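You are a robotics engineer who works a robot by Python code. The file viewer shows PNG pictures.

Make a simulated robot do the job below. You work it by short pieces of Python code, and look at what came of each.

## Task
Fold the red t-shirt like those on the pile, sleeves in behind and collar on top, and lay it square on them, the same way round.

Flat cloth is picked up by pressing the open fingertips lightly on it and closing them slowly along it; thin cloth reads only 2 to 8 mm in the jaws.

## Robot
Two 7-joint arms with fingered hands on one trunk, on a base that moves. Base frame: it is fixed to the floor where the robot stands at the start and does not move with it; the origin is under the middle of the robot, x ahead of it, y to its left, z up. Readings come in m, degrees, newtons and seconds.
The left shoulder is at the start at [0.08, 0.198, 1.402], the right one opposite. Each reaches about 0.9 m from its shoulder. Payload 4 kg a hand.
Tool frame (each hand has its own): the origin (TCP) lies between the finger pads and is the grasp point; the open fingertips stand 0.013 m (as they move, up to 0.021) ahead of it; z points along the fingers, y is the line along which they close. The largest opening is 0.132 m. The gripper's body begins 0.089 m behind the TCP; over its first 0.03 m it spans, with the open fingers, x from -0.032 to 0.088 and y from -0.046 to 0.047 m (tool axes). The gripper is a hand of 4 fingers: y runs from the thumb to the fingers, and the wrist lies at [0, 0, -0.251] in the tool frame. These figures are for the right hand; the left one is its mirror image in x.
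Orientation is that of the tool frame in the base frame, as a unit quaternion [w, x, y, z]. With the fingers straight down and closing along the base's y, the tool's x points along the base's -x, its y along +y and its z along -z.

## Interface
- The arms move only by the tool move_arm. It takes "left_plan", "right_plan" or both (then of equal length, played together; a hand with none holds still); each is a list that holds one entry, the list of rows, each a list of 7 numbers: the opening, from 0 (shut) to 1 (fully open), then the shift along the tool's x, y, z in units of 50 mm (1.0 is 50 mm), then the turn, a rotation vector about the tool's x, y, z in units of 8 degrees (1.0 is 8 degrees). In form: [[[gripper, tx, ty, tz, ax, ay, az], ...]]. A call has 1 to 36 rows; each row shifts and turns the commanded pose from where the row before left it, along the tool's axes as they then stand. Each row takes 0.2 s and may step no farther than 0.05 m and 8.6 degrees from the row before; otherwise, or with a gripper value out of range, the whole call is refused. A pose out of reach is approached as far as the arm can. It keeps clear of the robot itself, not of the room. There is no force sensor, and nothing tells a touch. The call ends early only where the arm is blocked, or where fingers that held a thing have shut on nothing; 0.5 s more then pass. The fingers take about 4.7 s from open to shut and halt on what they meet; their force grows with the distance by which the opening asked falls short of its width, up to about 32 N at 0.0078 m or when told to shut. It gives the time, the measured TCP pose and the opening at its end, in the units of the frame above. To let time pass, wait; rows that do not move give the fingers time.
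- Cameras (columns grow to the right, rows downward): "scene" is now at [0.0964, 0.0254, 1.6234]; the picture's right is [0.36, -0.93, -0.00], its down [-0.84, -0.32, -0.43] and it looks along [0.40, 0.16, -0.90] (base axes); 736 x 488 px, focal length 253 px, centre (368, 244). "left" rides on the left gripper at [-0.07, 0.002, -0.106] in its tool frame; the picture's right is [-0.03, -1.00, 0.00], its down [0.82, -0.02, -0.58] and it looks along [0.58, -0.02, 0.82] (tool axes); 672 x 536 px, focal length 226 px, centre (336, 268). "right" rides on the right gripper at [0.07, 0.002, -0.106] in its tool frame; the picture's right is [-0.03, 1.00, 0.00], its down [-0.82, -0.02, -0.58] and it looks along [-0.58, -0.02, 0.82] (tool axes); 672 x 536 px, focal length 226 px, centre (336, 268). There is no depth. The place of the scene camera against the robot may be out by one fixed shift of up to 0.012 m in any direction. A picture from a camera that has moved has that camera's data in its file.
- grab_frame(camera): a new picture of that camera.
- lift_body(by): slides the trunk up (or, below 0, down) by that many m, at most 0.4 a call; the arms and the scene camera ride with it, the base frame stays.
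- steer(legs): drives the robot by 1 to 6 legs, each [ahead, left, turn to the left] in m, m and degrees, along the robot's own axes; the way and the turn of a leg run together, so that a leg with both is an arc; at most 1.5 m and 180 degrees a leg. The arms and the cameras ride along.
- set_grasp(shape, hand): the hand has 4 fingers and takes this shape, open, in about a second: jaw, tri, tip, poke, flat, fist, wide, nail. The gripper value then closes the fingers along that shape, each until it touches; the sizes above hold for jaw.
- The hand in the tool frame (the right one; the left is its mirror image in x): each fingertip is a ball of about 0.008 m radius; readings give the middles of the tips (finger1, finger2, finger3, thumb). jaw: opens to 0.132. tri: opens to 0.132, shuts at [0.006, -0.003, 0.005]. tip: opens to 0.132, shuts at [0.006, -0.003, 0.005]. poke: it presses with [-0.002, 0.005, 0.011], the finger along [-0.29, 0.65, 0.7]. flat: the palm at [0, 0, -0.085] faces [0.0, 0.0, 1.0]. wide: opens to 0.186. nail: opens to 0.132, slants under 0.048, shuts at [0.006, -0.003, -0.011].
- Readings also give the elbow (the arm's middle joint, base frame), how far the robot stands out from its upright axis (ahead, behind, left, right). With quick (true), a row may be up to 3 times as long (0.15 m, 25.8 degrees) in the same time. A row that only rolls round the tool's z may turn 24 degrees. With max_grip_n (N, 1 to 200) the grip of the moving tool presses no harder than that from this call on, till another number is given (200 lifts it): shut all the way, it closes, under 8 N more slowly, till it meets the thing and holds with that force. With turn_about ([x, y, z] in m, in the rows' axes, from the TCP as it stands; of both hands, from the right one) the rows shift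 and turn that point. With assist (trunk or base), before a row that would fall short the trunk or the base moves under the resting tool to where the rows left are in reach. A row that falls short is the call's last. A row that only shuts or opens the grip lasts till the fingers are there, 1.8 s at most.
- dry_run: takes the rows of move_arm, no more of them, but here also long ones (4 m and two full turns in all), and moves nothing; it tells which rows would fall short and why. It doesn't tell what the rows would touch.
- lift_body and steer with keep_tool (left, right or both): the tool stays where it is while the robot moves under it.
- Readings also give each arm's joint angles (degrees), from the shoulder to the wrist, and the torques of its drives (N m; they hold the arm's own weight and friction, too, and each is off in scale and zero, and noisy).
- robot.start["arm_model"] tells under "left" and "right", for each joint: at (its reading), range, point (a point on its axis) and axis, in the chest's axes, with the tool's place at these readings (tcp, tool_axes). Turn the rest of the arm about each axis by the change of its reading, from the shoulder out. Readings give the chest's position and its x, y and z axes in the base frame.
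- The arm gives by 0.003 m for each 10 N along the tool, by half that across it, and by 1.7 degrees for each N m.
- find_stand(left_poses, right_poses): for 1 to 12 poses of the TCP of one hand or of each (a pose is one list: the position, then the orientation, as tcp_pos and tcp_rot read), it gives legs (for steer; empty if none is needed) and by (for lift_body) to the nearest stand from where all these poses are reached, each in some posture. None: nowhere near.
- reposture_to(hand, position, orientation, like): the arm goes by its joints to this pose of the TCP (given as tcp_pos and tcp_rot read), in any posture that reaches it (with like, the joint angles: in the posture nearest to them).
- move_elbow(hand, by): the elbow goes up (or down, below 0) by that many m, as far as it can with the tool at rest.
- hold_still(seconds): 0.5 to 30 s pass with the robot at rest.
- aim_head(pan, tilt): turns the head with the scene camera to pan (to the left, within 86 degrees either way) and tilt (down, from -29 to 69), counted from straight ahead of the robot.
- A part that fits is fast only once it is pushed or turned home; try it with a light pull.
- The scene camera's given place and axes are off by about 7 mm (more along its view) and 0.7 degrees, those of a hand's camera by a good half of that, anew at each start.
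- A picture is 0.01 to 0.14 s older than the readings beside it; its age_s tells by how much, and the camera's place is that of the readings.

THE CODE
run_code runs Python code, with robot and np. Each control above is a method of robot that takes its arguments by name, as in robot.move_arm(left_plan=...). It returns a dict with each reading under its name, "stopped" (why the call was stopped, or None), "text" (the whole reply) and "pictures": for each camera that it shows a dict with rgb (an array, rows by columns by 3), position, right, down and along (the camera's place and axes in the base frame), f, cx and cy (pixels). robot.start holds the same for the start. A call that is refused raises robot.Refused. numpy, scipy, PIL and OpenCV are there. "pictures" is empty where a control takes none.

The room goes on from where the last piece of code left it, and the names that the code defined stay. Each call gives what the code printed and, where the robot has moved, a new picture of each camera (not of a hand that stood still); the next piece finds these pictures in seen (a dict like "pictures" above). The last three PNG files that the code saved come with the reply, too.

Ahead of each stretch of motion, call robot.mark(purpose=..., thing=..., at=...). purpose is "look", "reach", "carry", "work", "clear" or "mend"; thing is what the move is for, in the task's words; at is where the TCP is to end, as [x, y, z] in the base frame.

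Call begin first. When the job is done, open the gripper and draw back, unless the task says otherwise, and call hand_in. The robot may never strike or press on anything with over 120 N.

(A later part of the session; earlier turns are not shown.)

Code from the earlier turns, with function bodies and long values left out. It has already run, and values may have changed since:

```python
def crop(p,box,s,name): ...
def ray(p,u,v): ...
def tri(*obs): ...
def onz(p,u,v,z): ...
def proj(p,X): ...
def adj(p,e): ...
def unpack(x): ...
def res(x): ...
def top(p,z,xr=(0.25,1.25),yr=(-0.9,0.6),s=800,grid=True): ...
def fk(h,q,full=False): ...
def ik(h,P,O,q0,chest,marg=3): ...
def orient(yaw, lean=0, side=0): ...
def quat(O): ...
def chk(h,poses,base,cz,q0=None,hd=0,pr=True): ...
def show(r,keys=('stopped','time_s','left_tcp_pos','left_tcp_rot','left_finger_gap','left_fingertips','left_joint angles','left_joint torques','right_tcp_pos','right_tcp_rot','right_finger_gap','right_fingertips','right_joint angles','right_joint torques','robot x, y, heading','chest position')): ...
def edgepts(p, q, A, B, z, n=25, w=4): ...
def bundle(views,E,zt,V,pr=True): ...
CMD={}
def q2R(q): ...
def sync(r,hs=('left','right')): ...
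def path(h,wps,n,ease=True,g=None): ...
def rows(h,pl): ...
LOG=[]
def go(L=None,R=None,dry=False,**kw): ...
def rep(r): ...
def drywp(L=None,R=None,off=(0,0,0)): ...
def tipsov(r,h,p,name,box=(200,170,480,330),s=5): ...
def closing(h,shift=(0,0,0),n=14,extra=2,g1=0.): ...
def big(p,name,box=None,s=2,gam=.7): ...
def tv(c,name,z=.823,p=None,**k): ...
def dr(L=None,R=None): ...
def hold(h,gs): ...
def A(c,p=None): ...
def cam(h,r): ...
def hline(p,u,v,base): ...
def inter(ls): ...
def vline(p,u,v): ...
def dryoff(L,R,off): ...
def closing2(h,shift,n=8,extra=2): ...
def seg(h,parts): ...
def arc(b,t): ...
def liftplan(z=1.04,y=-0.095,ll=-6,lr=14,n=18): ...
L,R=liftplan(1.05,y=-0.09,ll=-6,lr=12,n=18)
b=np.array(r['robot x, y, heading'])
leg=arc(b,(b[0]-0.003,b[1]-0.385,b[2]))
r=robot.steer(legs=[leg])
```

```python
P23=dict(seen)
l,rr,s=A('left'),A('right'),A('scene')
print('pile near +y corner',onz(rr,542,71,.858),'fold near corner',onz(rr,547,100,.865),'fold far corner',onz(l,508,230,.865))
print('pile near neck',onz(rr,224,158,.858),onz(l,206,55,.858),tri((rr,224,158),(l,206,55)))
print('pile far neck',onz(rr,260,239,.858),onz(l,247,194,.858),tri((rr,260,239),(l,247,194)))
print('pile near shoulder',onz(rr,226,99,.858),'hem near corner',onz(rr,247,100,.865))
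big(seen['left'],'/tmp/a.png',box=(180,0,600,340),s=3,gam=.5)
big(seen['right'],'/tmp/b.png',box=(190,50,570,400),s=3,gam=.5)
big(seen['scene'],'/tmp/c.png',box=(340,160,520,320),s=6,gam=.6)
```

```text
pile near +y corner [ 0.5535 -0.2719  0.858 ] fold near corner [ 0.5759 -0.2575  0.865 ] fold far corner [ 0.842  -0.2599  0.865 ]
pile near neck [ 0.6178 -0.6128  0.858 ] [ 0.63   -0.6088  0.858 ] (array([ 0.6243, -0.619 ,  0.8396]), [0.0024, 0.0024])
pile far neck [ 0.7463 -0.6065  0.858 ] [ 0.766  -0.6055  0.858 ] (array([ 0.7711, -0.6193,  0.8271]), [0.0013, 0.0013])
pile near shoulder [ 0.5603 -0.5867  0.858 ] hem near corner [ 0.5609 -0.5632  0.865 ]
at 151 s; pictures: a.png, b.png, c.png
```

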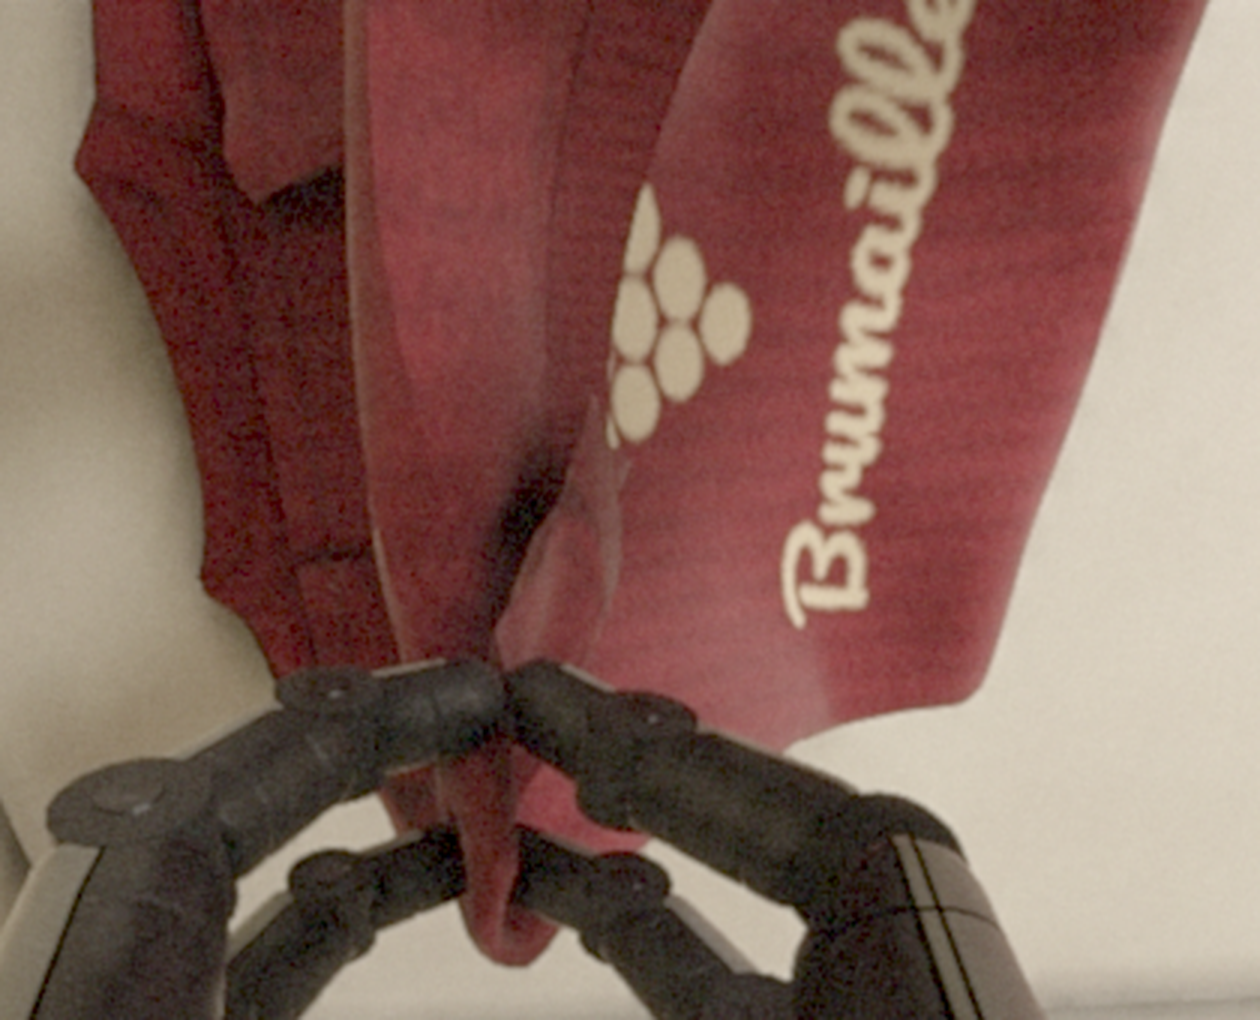

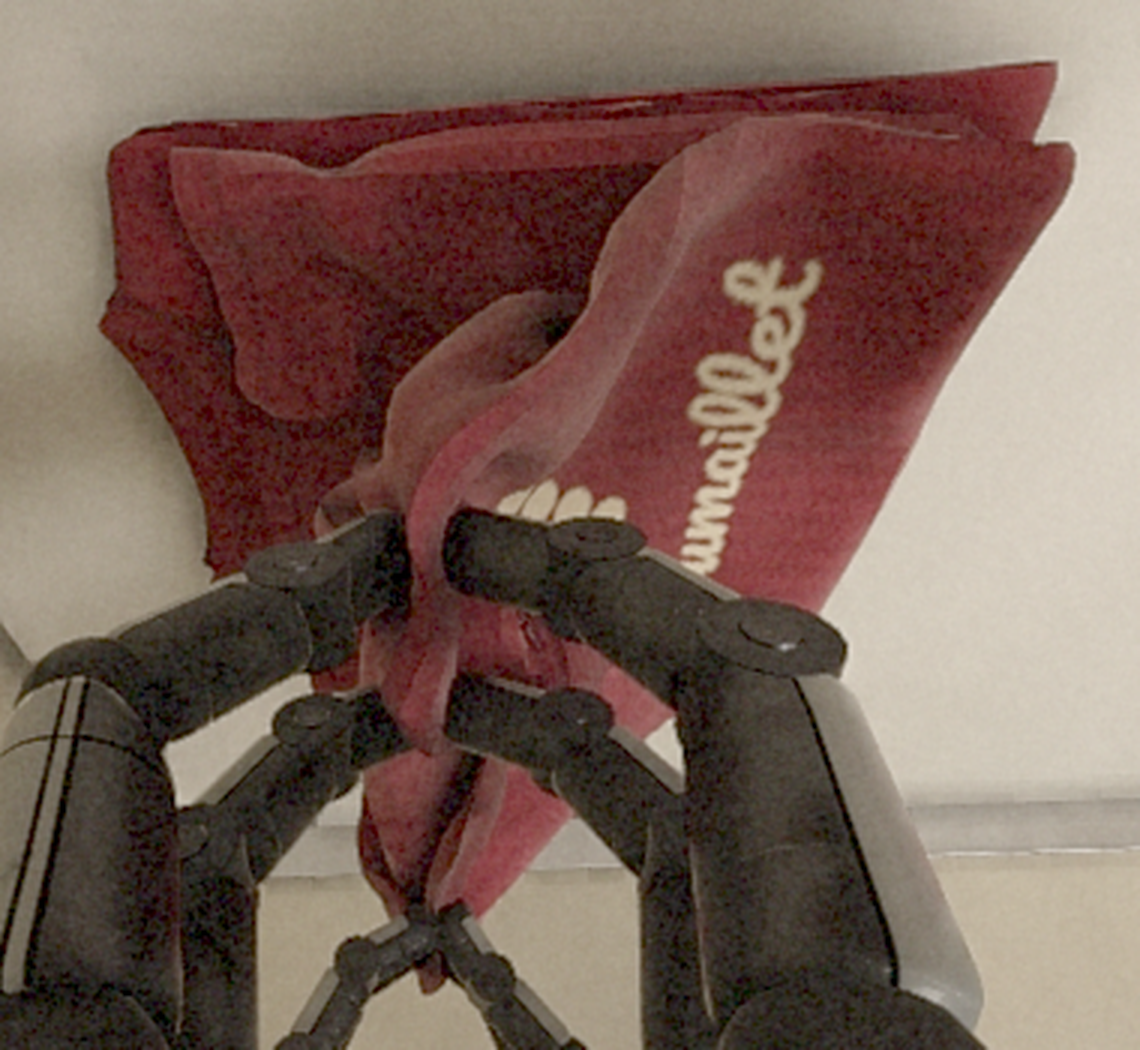

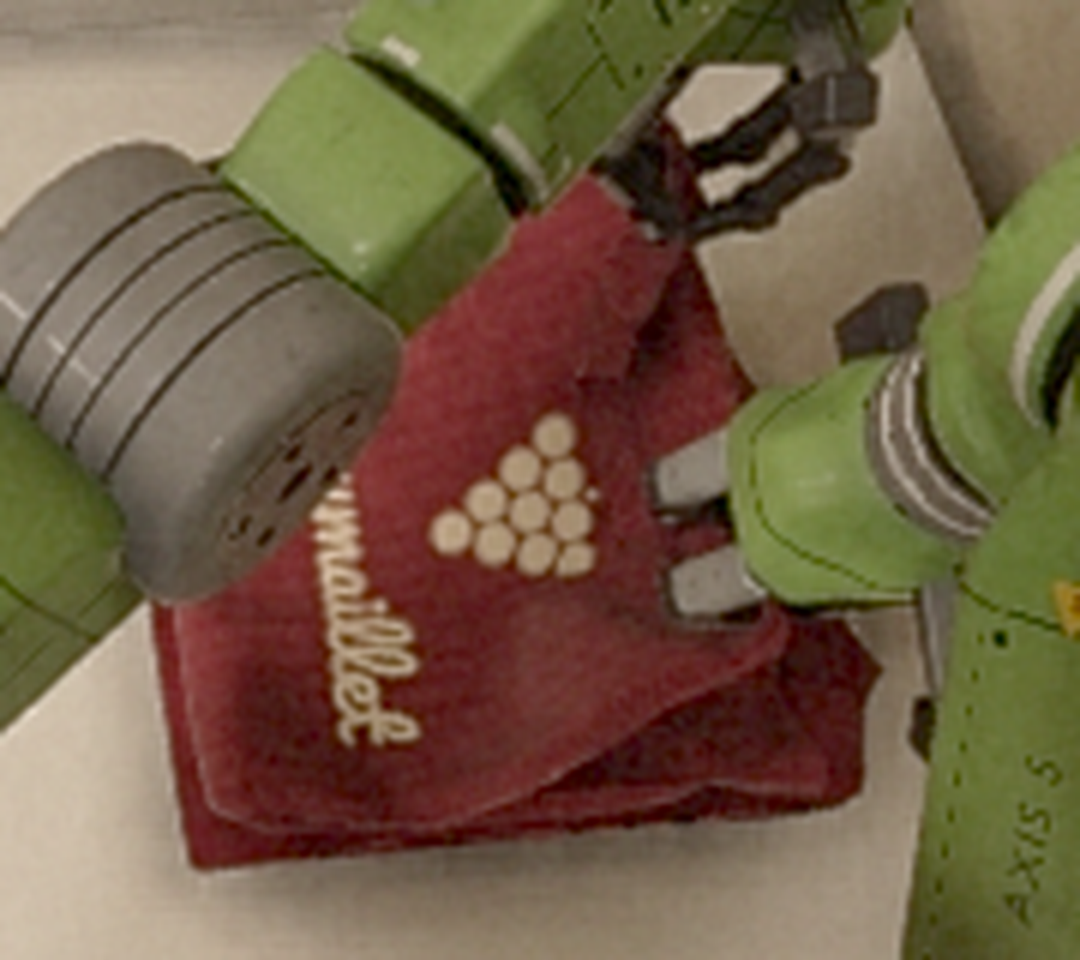

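```python
L=path('left',[((0.787,-0.525,1.0),orient(212,-5)),((0.802,-0.551,0.94),orient(245,-3))],16)
R=path('right',[((0.607,-0.524,1.0),orient(-46,8)),((0.594,-0.560,0.94),orient(-90,3))],16)
B=(0.311,-0.226)
chk('left',[(p_,o) for p_,o,g in L[3::4]],B,1.354,r['left_joint angles'],hd=-25.6)
chk('right',[(p_,o) for p_,o,g in R[3::4]],B,1.354,r['right_joint angles'],hd=-25.6)
if dr(L,R): r=go(L,R)
```

```text
left [ 0.78 -0.5   1.03] err 0.0 [-26  26  48  40 113 161  80] elbow [ 0.62 -0.27  1.19]
left [ 0.79 -0.52  1.  ] err 0.0 [-27  34  30  47 121 152 112] elbow [ 0.63 -0.29  1.17]
left [ 0.8  -0.54  0.96] err 0.0 [-28  41  17  48 131 138 145] elbow [ 0.63 -0.3   1.17]
left [ 0.8  -0.55  0.94] err 0.0 [-28  45  10  46 136 129 163] elbow [ 0.63 -0.3   1.17]
right [ 0.61 -0.5   1.03] err 0.0 [-14 -45  81  91 110 161  25] elbow [ 0.31 -0.44  1.12]
right [ 0.61 -0.52  1.  ] err 0.0 [ -8 -39  72  91 111 161  49] elbow [ 0.31 -0.44  1.1 ]
right [ 0.6  -0.55  0.96] err 0.0 [ -5 -32  61  93 110 161  72] elbow [ 0.32 -0.45  1.08]
right [ 0.59 -0.56  0.94] err 0.0 [ -2 -28  53  95 110 161  86] elbow [ 0.32 -0.45  1.07]
every row is in reach
t 155.9 stopped None chest [0.3121, -0.2257, 1.3513]
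left [ 0.8021 -0.5502  0.9402] dev mm [0.1 0.8 0.2] deg [-0.2 -0.1  0.1] gap 0.0151 tip bottom z [0.9324 0.9308 0.9303 0.9312]
   tips [[-0.0181, 0.0032, 0.0001], [0.0176, 0.0083, 0.0006], [0.0176, -0.0091, 0.0019], [-0.0181, -0.01, 0.0019]]
   q [-27.7, 41.1, 18.7, 40.9, 136.9, 127.8, 163.5] tau [0.24, 24.25, 13.1, 6.23, -0.01, 0.05, 0.04]
right [ 0.5932 -0.559   0.9402] dev mm [-0.8  1.   0.2] deg [-0.2  0.   0.2] gap 0.0137 tip bottom z [0.9316 0.9312 0.9302 0.9282]
   tips [[0.0174, 0.0059, 0.0008], [-0.0185, 0.0054, 0.0014], [-0.0181, -0.0069, 0.0017], [0.0175, -0.01, 0.0034]]
   q [-2.8, -34.9, 64.6, 87.4, 118.1, 151.3, 94.4] tau [-0.62, 3.84, 12.73, 6.94, -0.11, 0.23, 0.04]
at 156 s; pictures: scene, right, left
```

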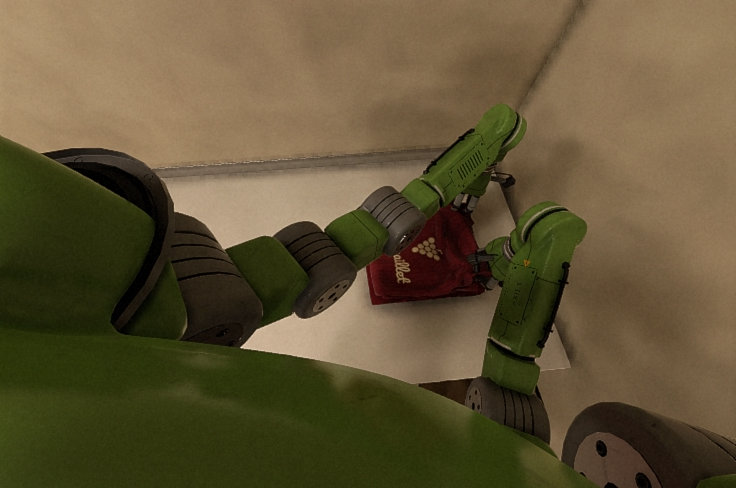

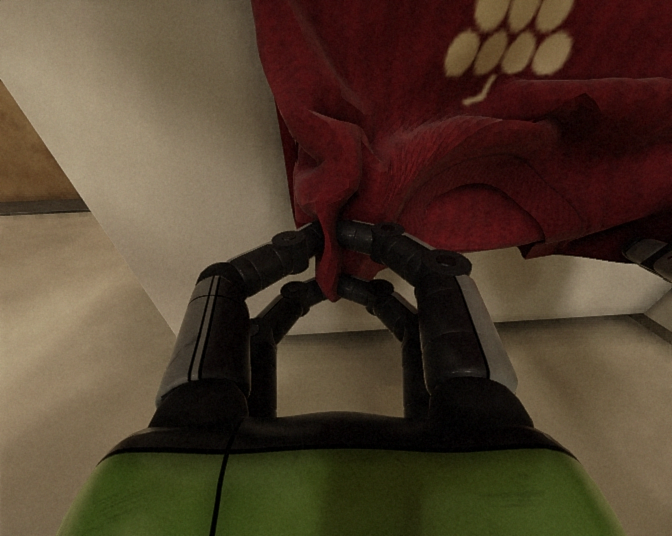

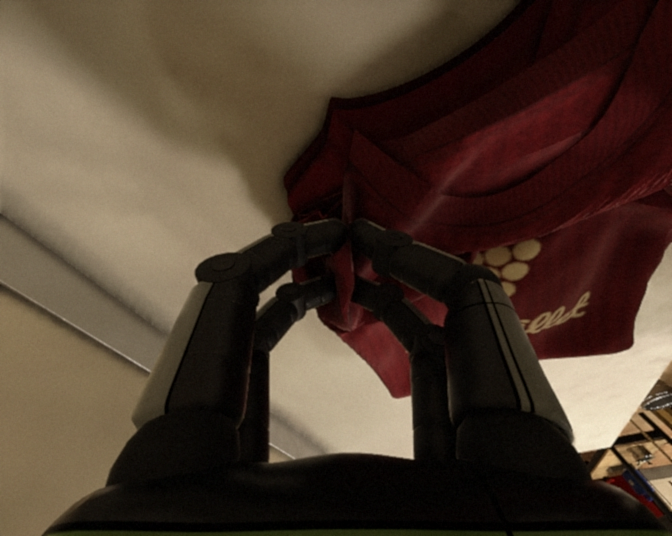

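```python
P24=dict(seen)
big(seen['left'],'/tmp/a.png',box=(240,0,672,410),s=3,gam=.45)
big(seen['right'],'/tmp/b.png',box=(240,0,672,330),s=3,gam=.45)
big(seen['scene'],'/tmp/c.png',box=(340,160,520,320),s=6,gam=.55)
```

```text
at 156 s; pictures: a.png, b.png, c.png
```

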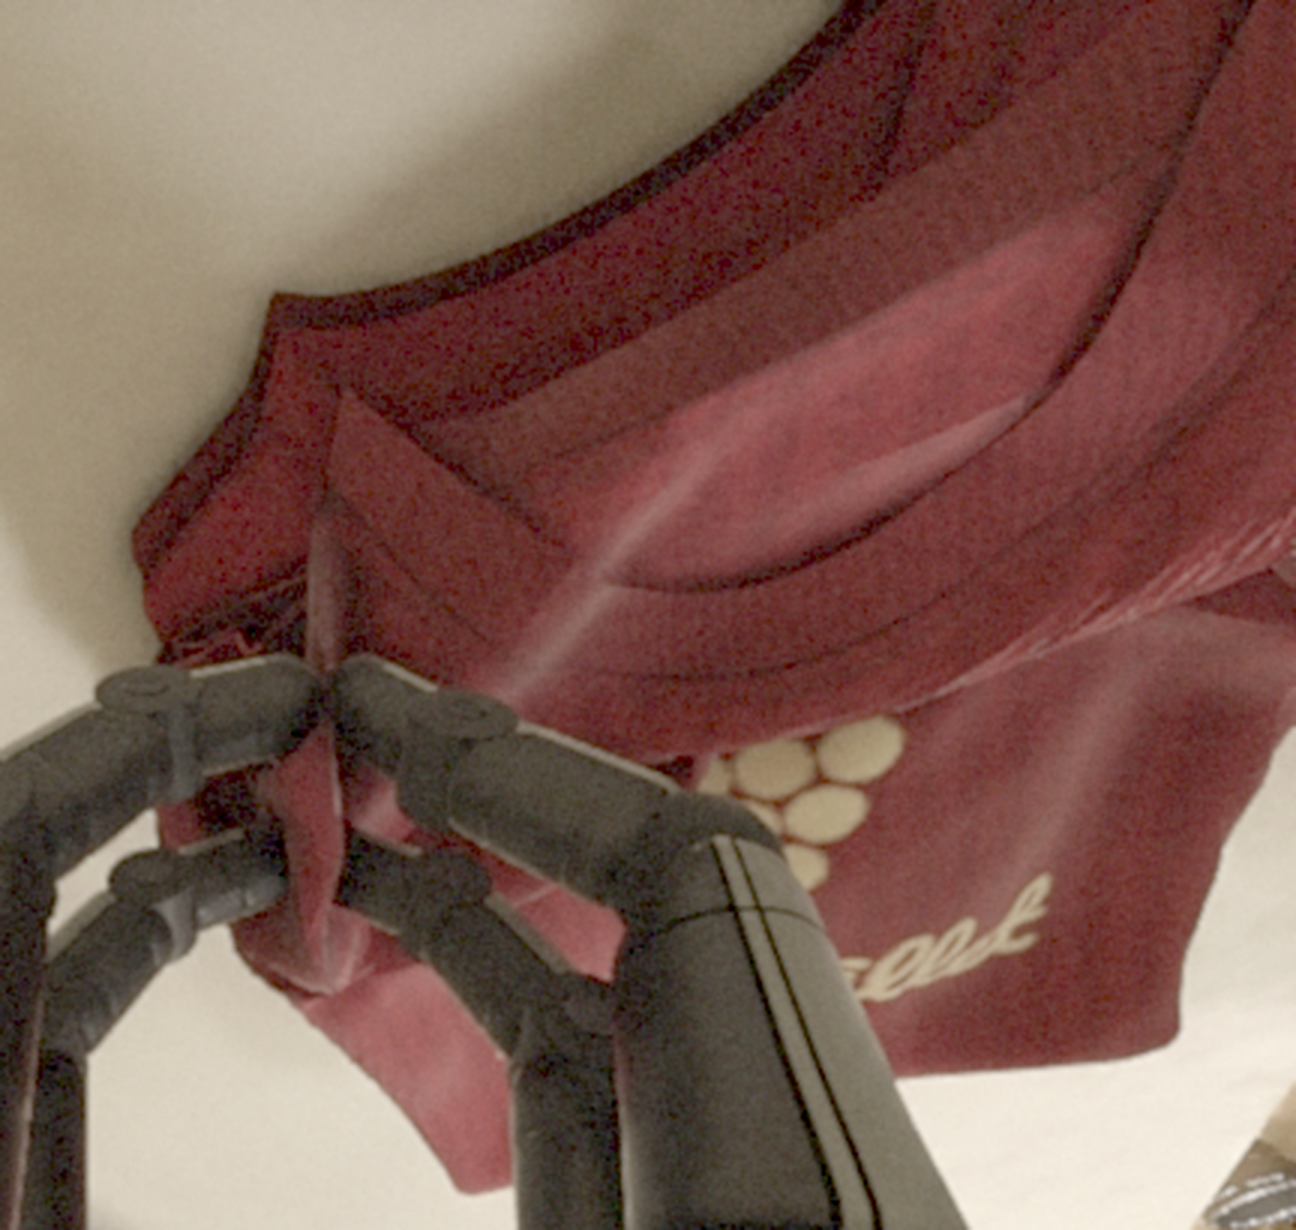

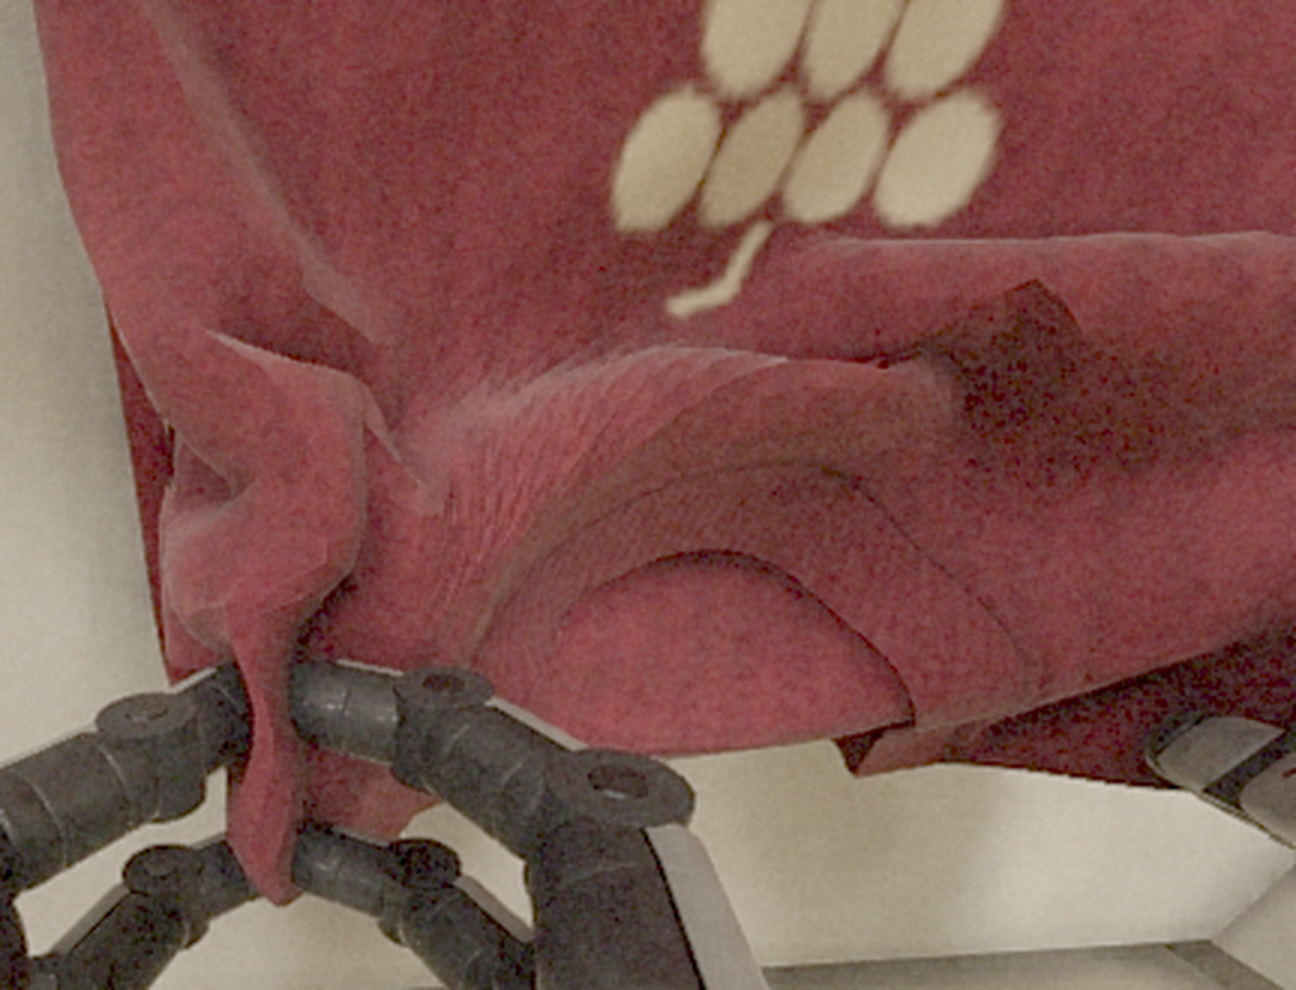

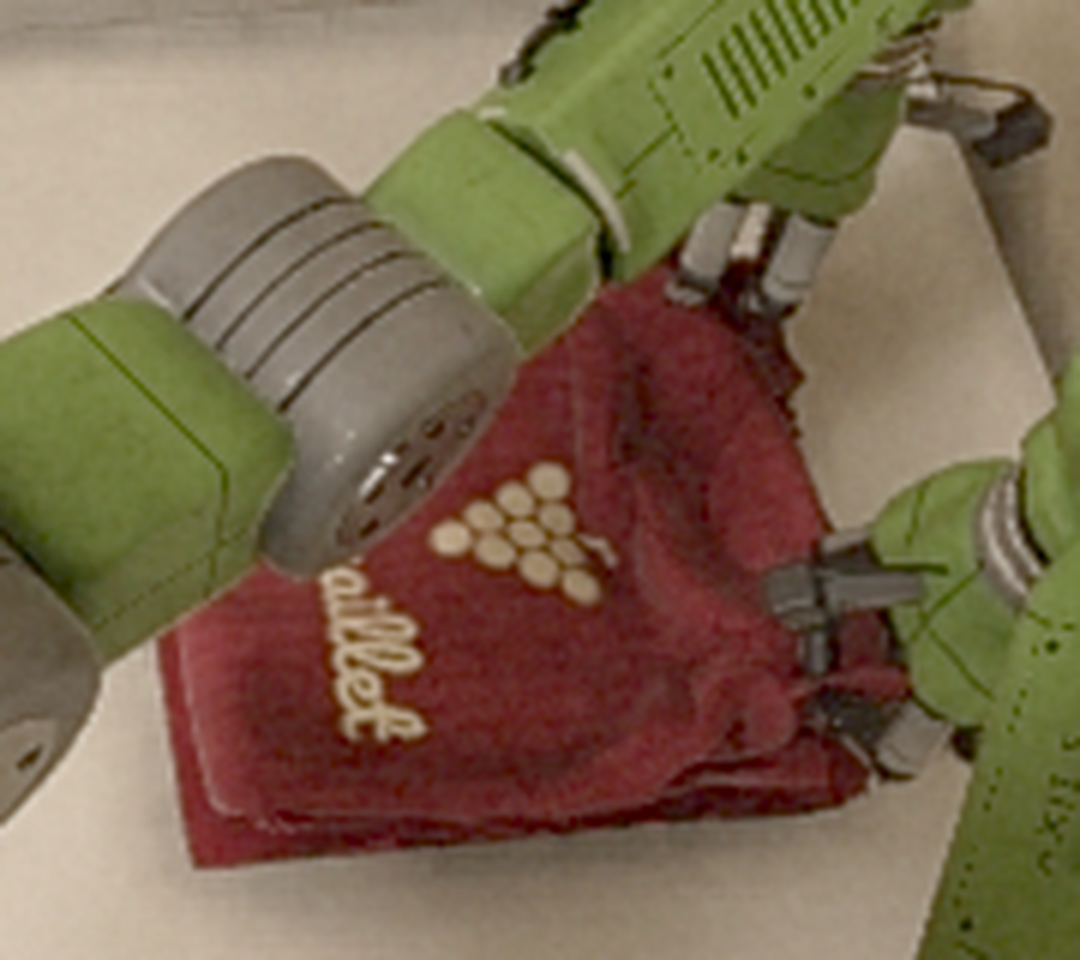

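```python
l,rr,s=A('left'),A('right'),A('scene')
print('far neck',tri((l,355,130),(rr,525.7,257.3)))
print('pile far neck',tri((l,331.7,99),(A('left',P23),247,194)),'pile far shoulder',onz(l,284,178,.84),onz(l,284,178,.858))
print('grape tip',tri((s,415,249.7),(A('left',P23),422,106)))
print('fold corners',onz(l,397,397,.866),onz(l,632,347,.866))
print('grapes',tri((rr,462,54),(s,436.5,257.5)),tri((rr,553,53),(s,431.3,240.2)))
print('front collar mid',tri((rr,480,184),(l,585,135)))
# pile print, from the start pictures
for nm in('P0','P2','P3'):
    print(nm,list(globals()[nm].keys()) if 'rgb' not in globals()[nm] else 'pic')
tv('scene','/tmp/a.png',z=.85,p=robot.start['pictures'],xr=(0.5,0.9),yr=(-0.7,-0.2),s=2000)
tv('scene','/tmp/b.png',z=.87,xr=(0.5,0.9),yr=(-0.7,-0.2),s=2000)
```

```text
far neck (array([ 0.7662, -0.599 ,  0.891 ]), [0.0008, 0.0008])
pile far neck (array([ 0.7702, -0.6199,  0.8243]), [0.0016, 0.0016]) pile far shoulder [ 0.8299 -0.5874  0.84  ] [ 0.8256 -0.5897  0.858 ]
grape tip (array([ 0.6921, -0.4033,  0.897 ]), [0.003, 0.003])
fold corners [ 0.8352 -0.2292  0.866 ] [ 0.5034 -0.1966  0.866 ]
grapes (array([ 0.6607, -0.4618,  0.8989]), [0.0014, 0.0014]) (array([ 0.7198, -0.4611,  0.8876]), [0.0, 0.0])
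front collar mid (array([ 0.6713, -0.5371,  0.9218]), [0.0174, 0.0174])
P0 ['scene', 'right', 'left']
P2 ['scene', 'right', 'left']
P3 ['scene', 'right', 'left']
at 156 s; pictures: a.png, b.png
```

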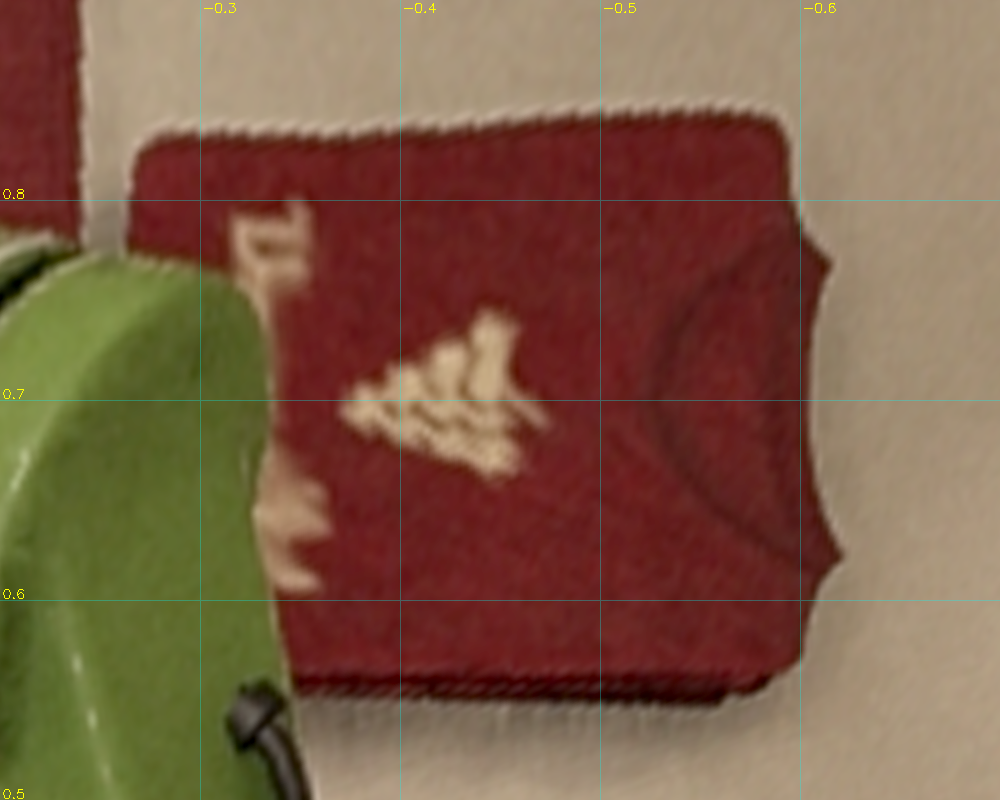

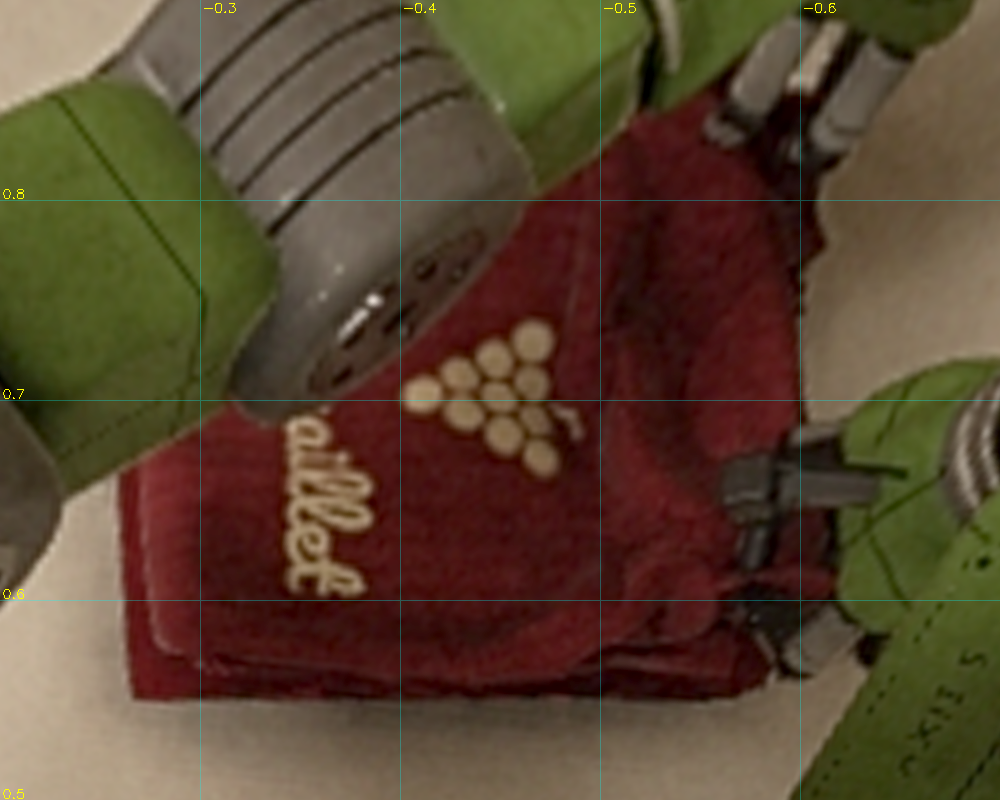

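```python
L=path('left',[((0.807,-0.579,0.932),orient(245,-3)),((0.809,-0.580,0.912),orient(245,-3)),((0.809,-0.574,0.893),orient(245,-3))],10)
R=path('right',[((0.597,-0.588,0.932),orient(-90,3)),((0.598,-0.589,0.912),orient(-90,3)),((0.598,-0.582,0.893),orient(-90,3))],10)
o=chk('left',[(p_,o) for p_,o,g in L[3::3]],B,1.351,r['left_joint angles'],hd=-25.6)
o=chk('right',[(p_,o) for p_,o,g in R[3::3]],B,1.351,r['right_joint angles'],hd=-25.6)
if dr(L,R): r=go(L,R)
```

```text
left [ 0.81 -0.58  0.93] err 0.5 [-29  62 -12  45 142 120 169] elbow [ 0.64 -0.33  1.19]
left [ 0.81 -0.58  0.91] err 12.2 [-29  60 -12  46 144 117 169] elbow [ 0.64 -0.32  1.18]
left [ 0.81 -0.57  0.89] err 14.7 [-28  58 -12  47 144 116 169] elbow [ 0.64 -0.31  1.17]
right [ 0.6  -0.59  0.93] err 0.0 [  2 -31  63  84 120 149  92] elbow [ 0.33 -0.45  1.08]
right [ 0.6  -0.59  0.91] err 0.0 [  2 -29  57  85 125 143  97] elbow [ 0.32 -0.45  1.07]
right [ 0.6  -0.58  0.89] err 0.0 [  1 -28  53  87 128 140 100] elbow [ 0.32 -0.45  1.07]
left hand would fall short: row 7 (row 7: joint 7 at its end (1 is at the shoulder); short by 0.009 m and 0.0 degrees; another posture of the arm reaches the last pose; with assist the robot looks for a place from which the rows are in reach)
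at 156 s; pictures: scene
```

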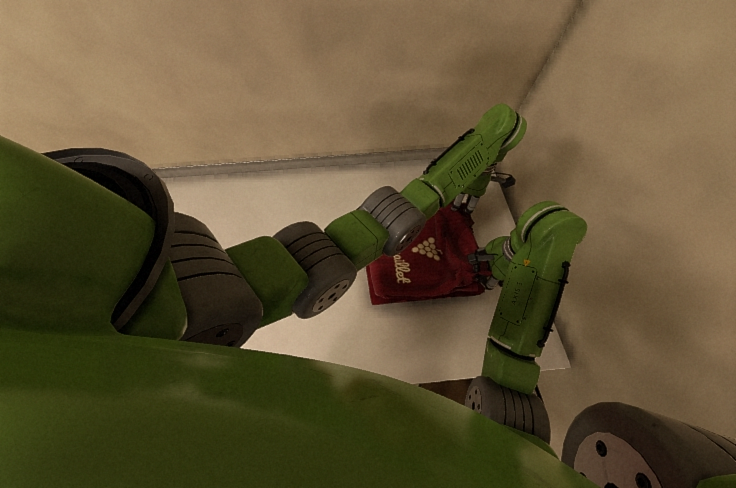

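```python
L=path('left',[((0.807,-0.579,0.932),orient(245,-1,-5)),((0.809,-0.580,0.912),orient(245,0,-7)),((0.809,-0.574,0.893),orient(245,0,-8))],10)
o=chk('left',[(p_,o) for p_,o,g in L[3::3]]+[((0.83,-0.574,0.893),orient(245,2,-8))],B,1.351,r['left_joint angles'],hd=-25.6)
if dr(L,R): r=go(L,R)
```

```text
left [ 0.81 -0.58  0.93] err 0.0 [-29  47   9  44 143 120 169] elbow [ 0.63 -0.31  1.17]
left [ 0.81 -0.58  0.91] err 7.8 [-28  52 -12  61 145 117 169] elbow [ 0.63 -0.3   1.14]
left [ 0.81 -0.57  0.89] err 11.2 [-27  50 -12  62 148 114 169] elbow [ 0.63 -0.29  1.13]
left [ 0.83 -0.57  0.89] err 14.3 [-26  51 -12  59 148 111 169] elbow [ 0.63 -0.29  1.14]
every row is in reach
t 158.6 stopped None chest [0.3121, -0.2256, 1.3505]
left [ 0.8088 -0.5729  0.8936] dev mm [-0.2  1.1  0.6] deg [ 0.  -0.3 -0.1] gap 0.0148 tip bottom z [0.8879 0.8834 0.881  0.8852]
   tips [[-0.0181, 0.0032, 0.0001], [0.0176, 0.0083, 0.0006], [0.0176, -0.0091, 0.0019], [-0.0168, -0.0099, 0.0019]]
   q [-27.6, 39.4, 11.5, 45.9, 149.1, 109.7, 173.2] tau [-0.04, 23.38, 11.92, 7.12, 0.1, -0.07, 0.04]
right [ 0.5976 -0.5812  0.8934] dev mm [-0.4  0.8  0.4] deg [-0.2  0.   0.2] gap 0.0137 tip bottom z [0.8848 0.8844 0.8834 0.8814]
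   tips [[0.0174, 0.0059, 0.0008], [-0.0185, 0.0054, 0.0014], [-0.0181, -0.0069, 0.0017], [0.0175, -0.01, 0.0034]]
   q [0.6, -29.6, 55.3, 85.5, 128.2, 138.6, 100.9] tau [-0.41, 4.33, 11.66, 7.38, 0.04, 0.14, 0.14]
at 159 s; pictures: scene, right, left
```

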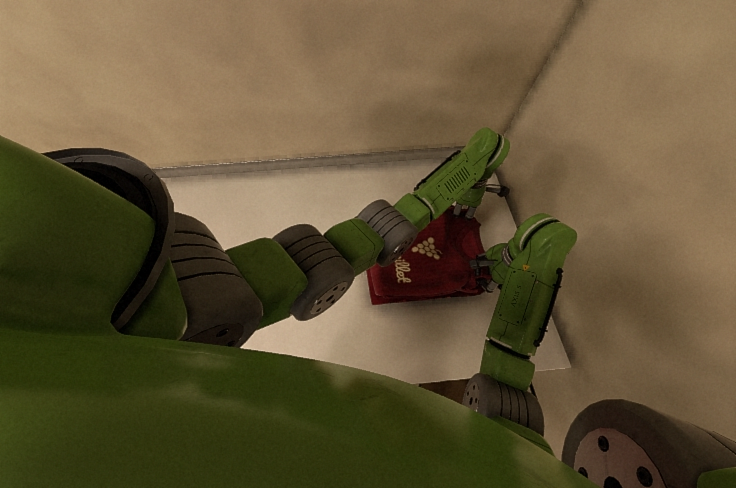

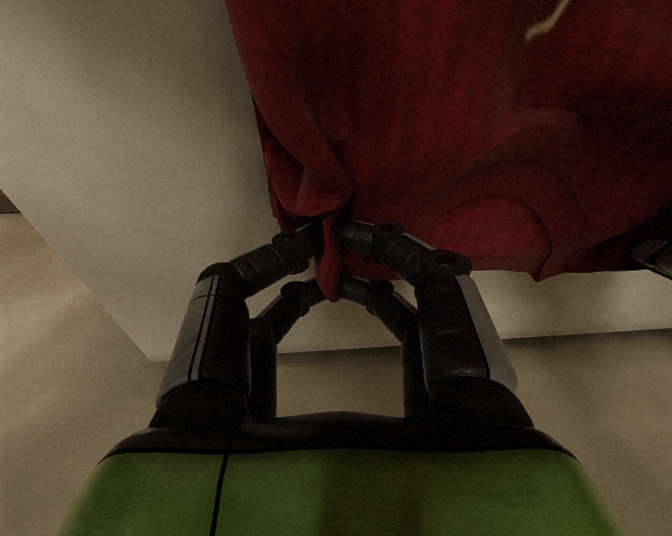

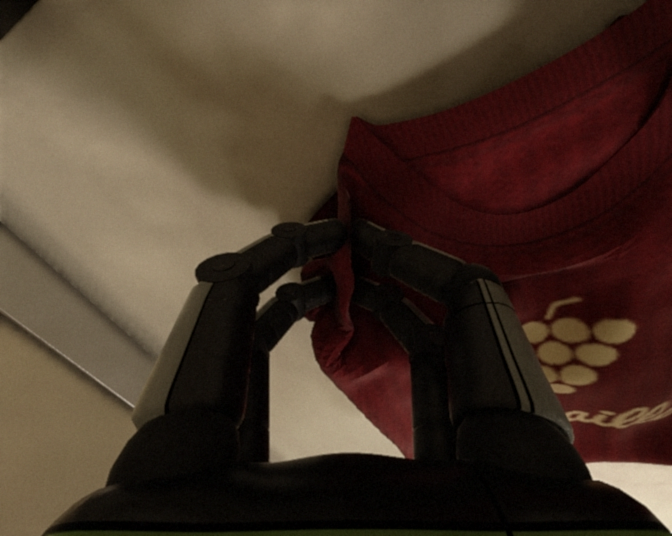

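```python
P25=dict(seen)
big(seen['left'],'/tmp/a.png',box=(240,0,672,470),s=3,gam=.45)
big(seen['right'],'/tmp/b.png',box=(220,0,672,330),s=3,gam=.45)
tv('scene','/tmp/c.png',z=.875,xr=(0.5,0.9),yr=(-0.7,-0.2),s=2000)
l,rr,s=A('left'),A('right'),A('scene')
print('far neck',tri((l,354,117),(rr,536,282)))
```

```text
far neck (array([ 0.7735, -0.6342,  0.8625]), [0.0007, 0.0007])
at 159 s; pictures: a.png, b.png, c.png
```

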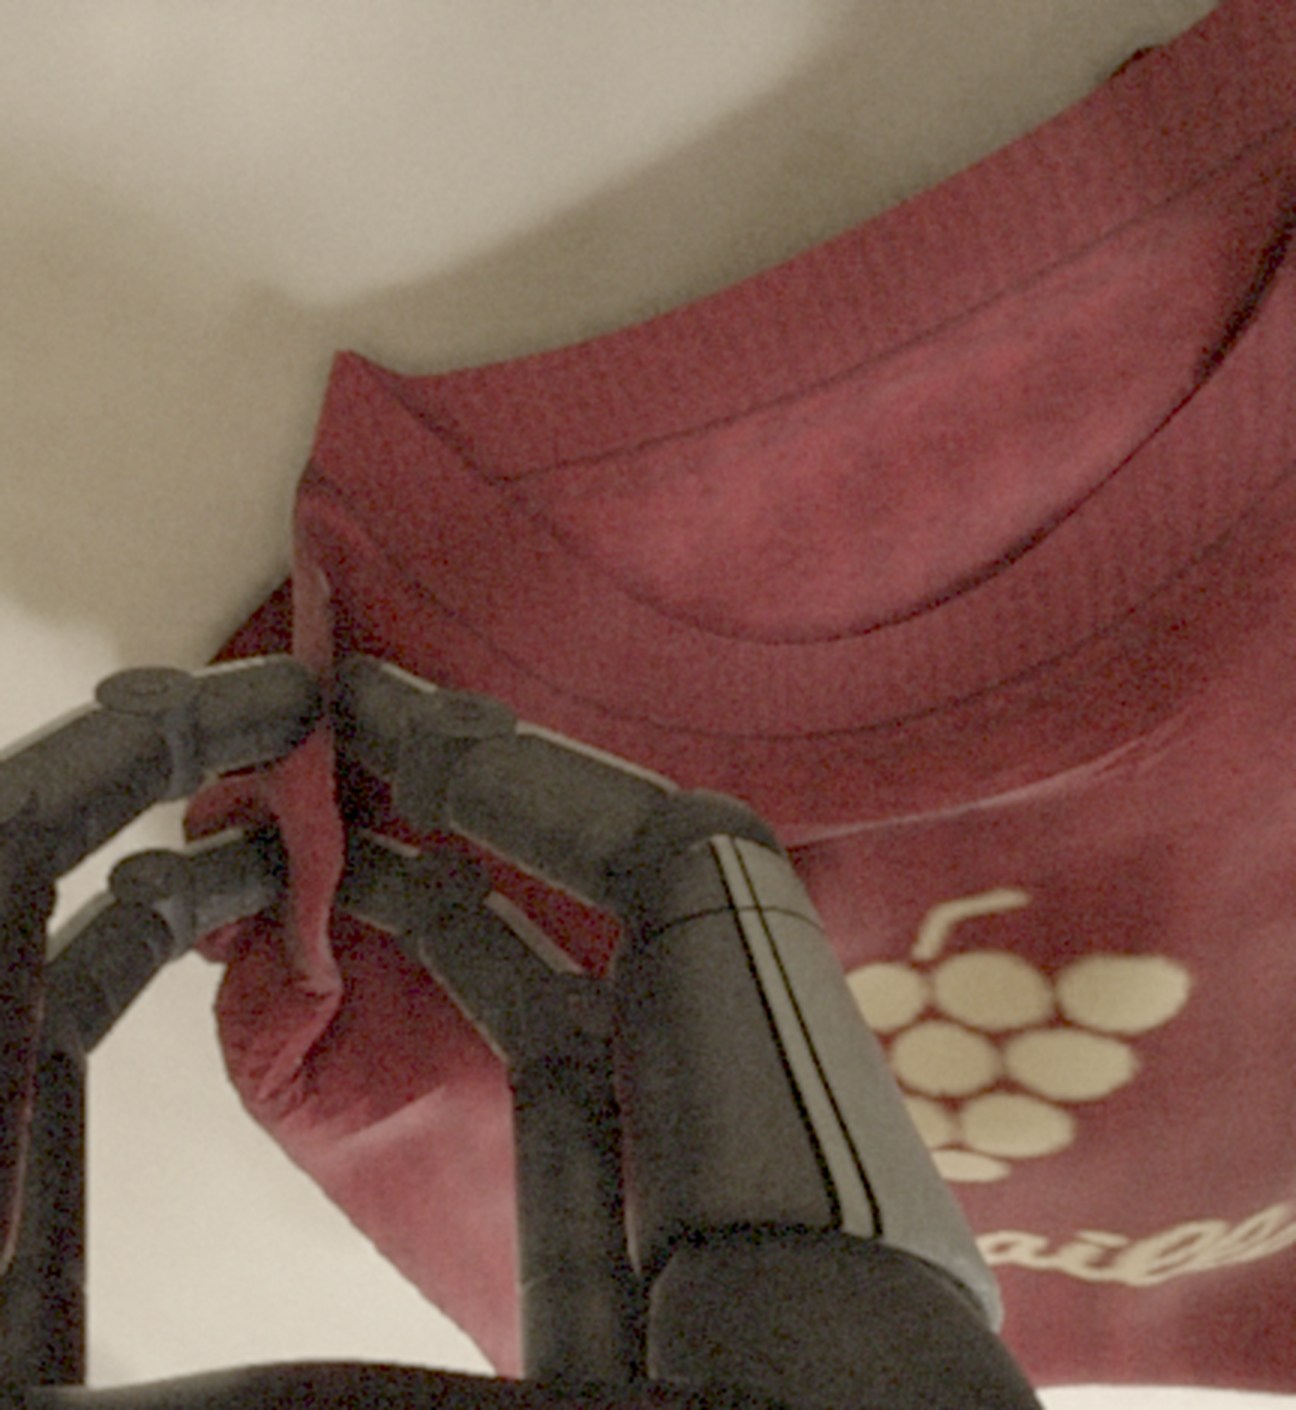

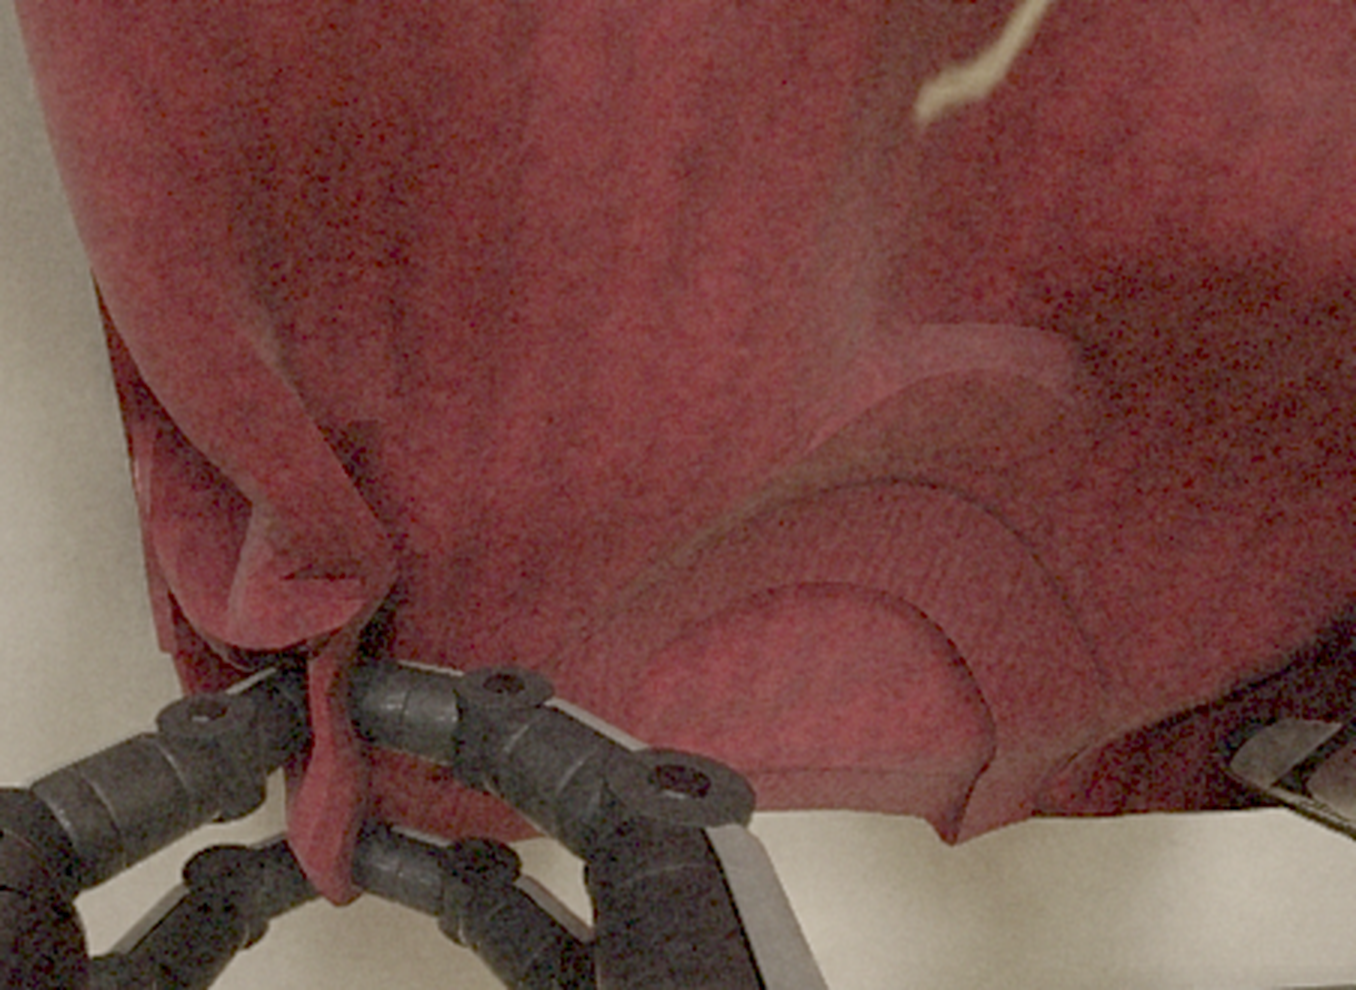

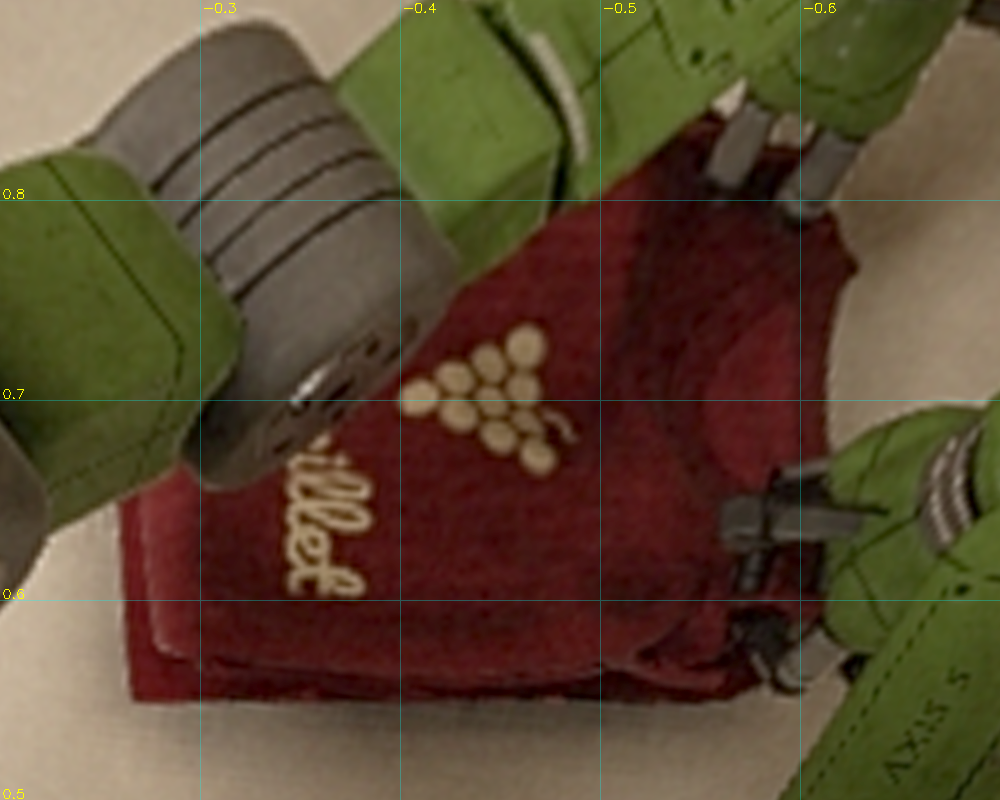

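```python
robot.mark(purpose='clear',thing='folded red t-shirt on the pile',at=[0.83,-0.56,0.97])
L=seg('left',[([(CMD['left'][0],CMD['left'][1])],1,[.16],False),([((0.836,-0.581,0.893),orient(240,5,-9))],6,.34,False),([((0.842,-0.578,0.925),orient(236,5,-8)),((0.835,-0.555,0.975),orient(228,3,-4))],7,.40,True)])
R=seg('right',[([(CMD['right'][0],CMD['right'][1])],1,[.16],False),([((0.570,-0.586,0.891),orient(-90,0,-4))],6,.34,False),([((0.563,-0.582,0.925),orient(-88,-1,-4)),((0.572,-0.555,0.975),orient(-80,0,-2))],7,.40,True)])
o=chk('right',[(p_,o) for p_,o,g in R[3::3]],B,1.351,r['right_joint angles'],hd=-25.6)
if dr(L,R): r=go(L,R)
```

```text
right [ 0.58 -0.58  0.89] err 0.0 [  0 -32  56  86 126 139 101] elbow [ 0.31 -0.44  1.07]
right [ 0.57 -0.59  0.89] err 0.0 [  0 -34  57  87 123 139 100] elbow [ 0.3  -0.44  1.07]
right [ 0.56 -0.58  0.93] err 0.0 [ -1 -40  69  85 116 147  91] elbow [ 0.3  -0.44  1.09]
right [ 0.57 -0.56  0.97] err 0.0 [ -3 -47  82  80 112 154  83] elbow [ 0.3  -0.44  1.12]
every row is in reach
t 163.2 stopped None chest [0.3121, -0.2257, 1.3516]
left [ 0.8354 -0.5548  0.9762] dev mm [0.4 0.2 1.2] deg [-0.3 -0.3 -0. ] gap 0.0511 tip bottom z [0.9648 0.9645 0.9587 0.9604]
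   tips [[-0.0183, 0.0337, 0.0069], [0.018, 0.0338, 0.0066], [0.0185, -0.0343, 0.006], [-0.0184, -0.0332, 0.0051]]
   q [-26.5, 43.2, 11.9, 53.8, 132.9, 130.1, 143.3] tau [0.5, 23.71, 11.94, 6.55, 0.07, -0.1, 0.0]
right [ 0.5717 -0.5539  0.9758] dev mm [-0.3  1.1  0.8] deg [-0.1  0.2  0.2] gap 0.0518 tip bottom z [0.9617 0.9639 0.9641 0.9627]
   tips [[0.0177, 0.0338, 0.0051], [-0.0182, 0.0343, 0.0042], [-0.018, -0.0346, 0.0047], [0.0179, -0.034, 0.0048]]
   q [-4.6, -48.9, 86.1, 78.3, 113.2, 153.2, 83.2] tau [0.12, 3.25, 12.62, 7.09, -0.06, 0.19, 0.06]
at 163 s; pictures: scene, right, left
```

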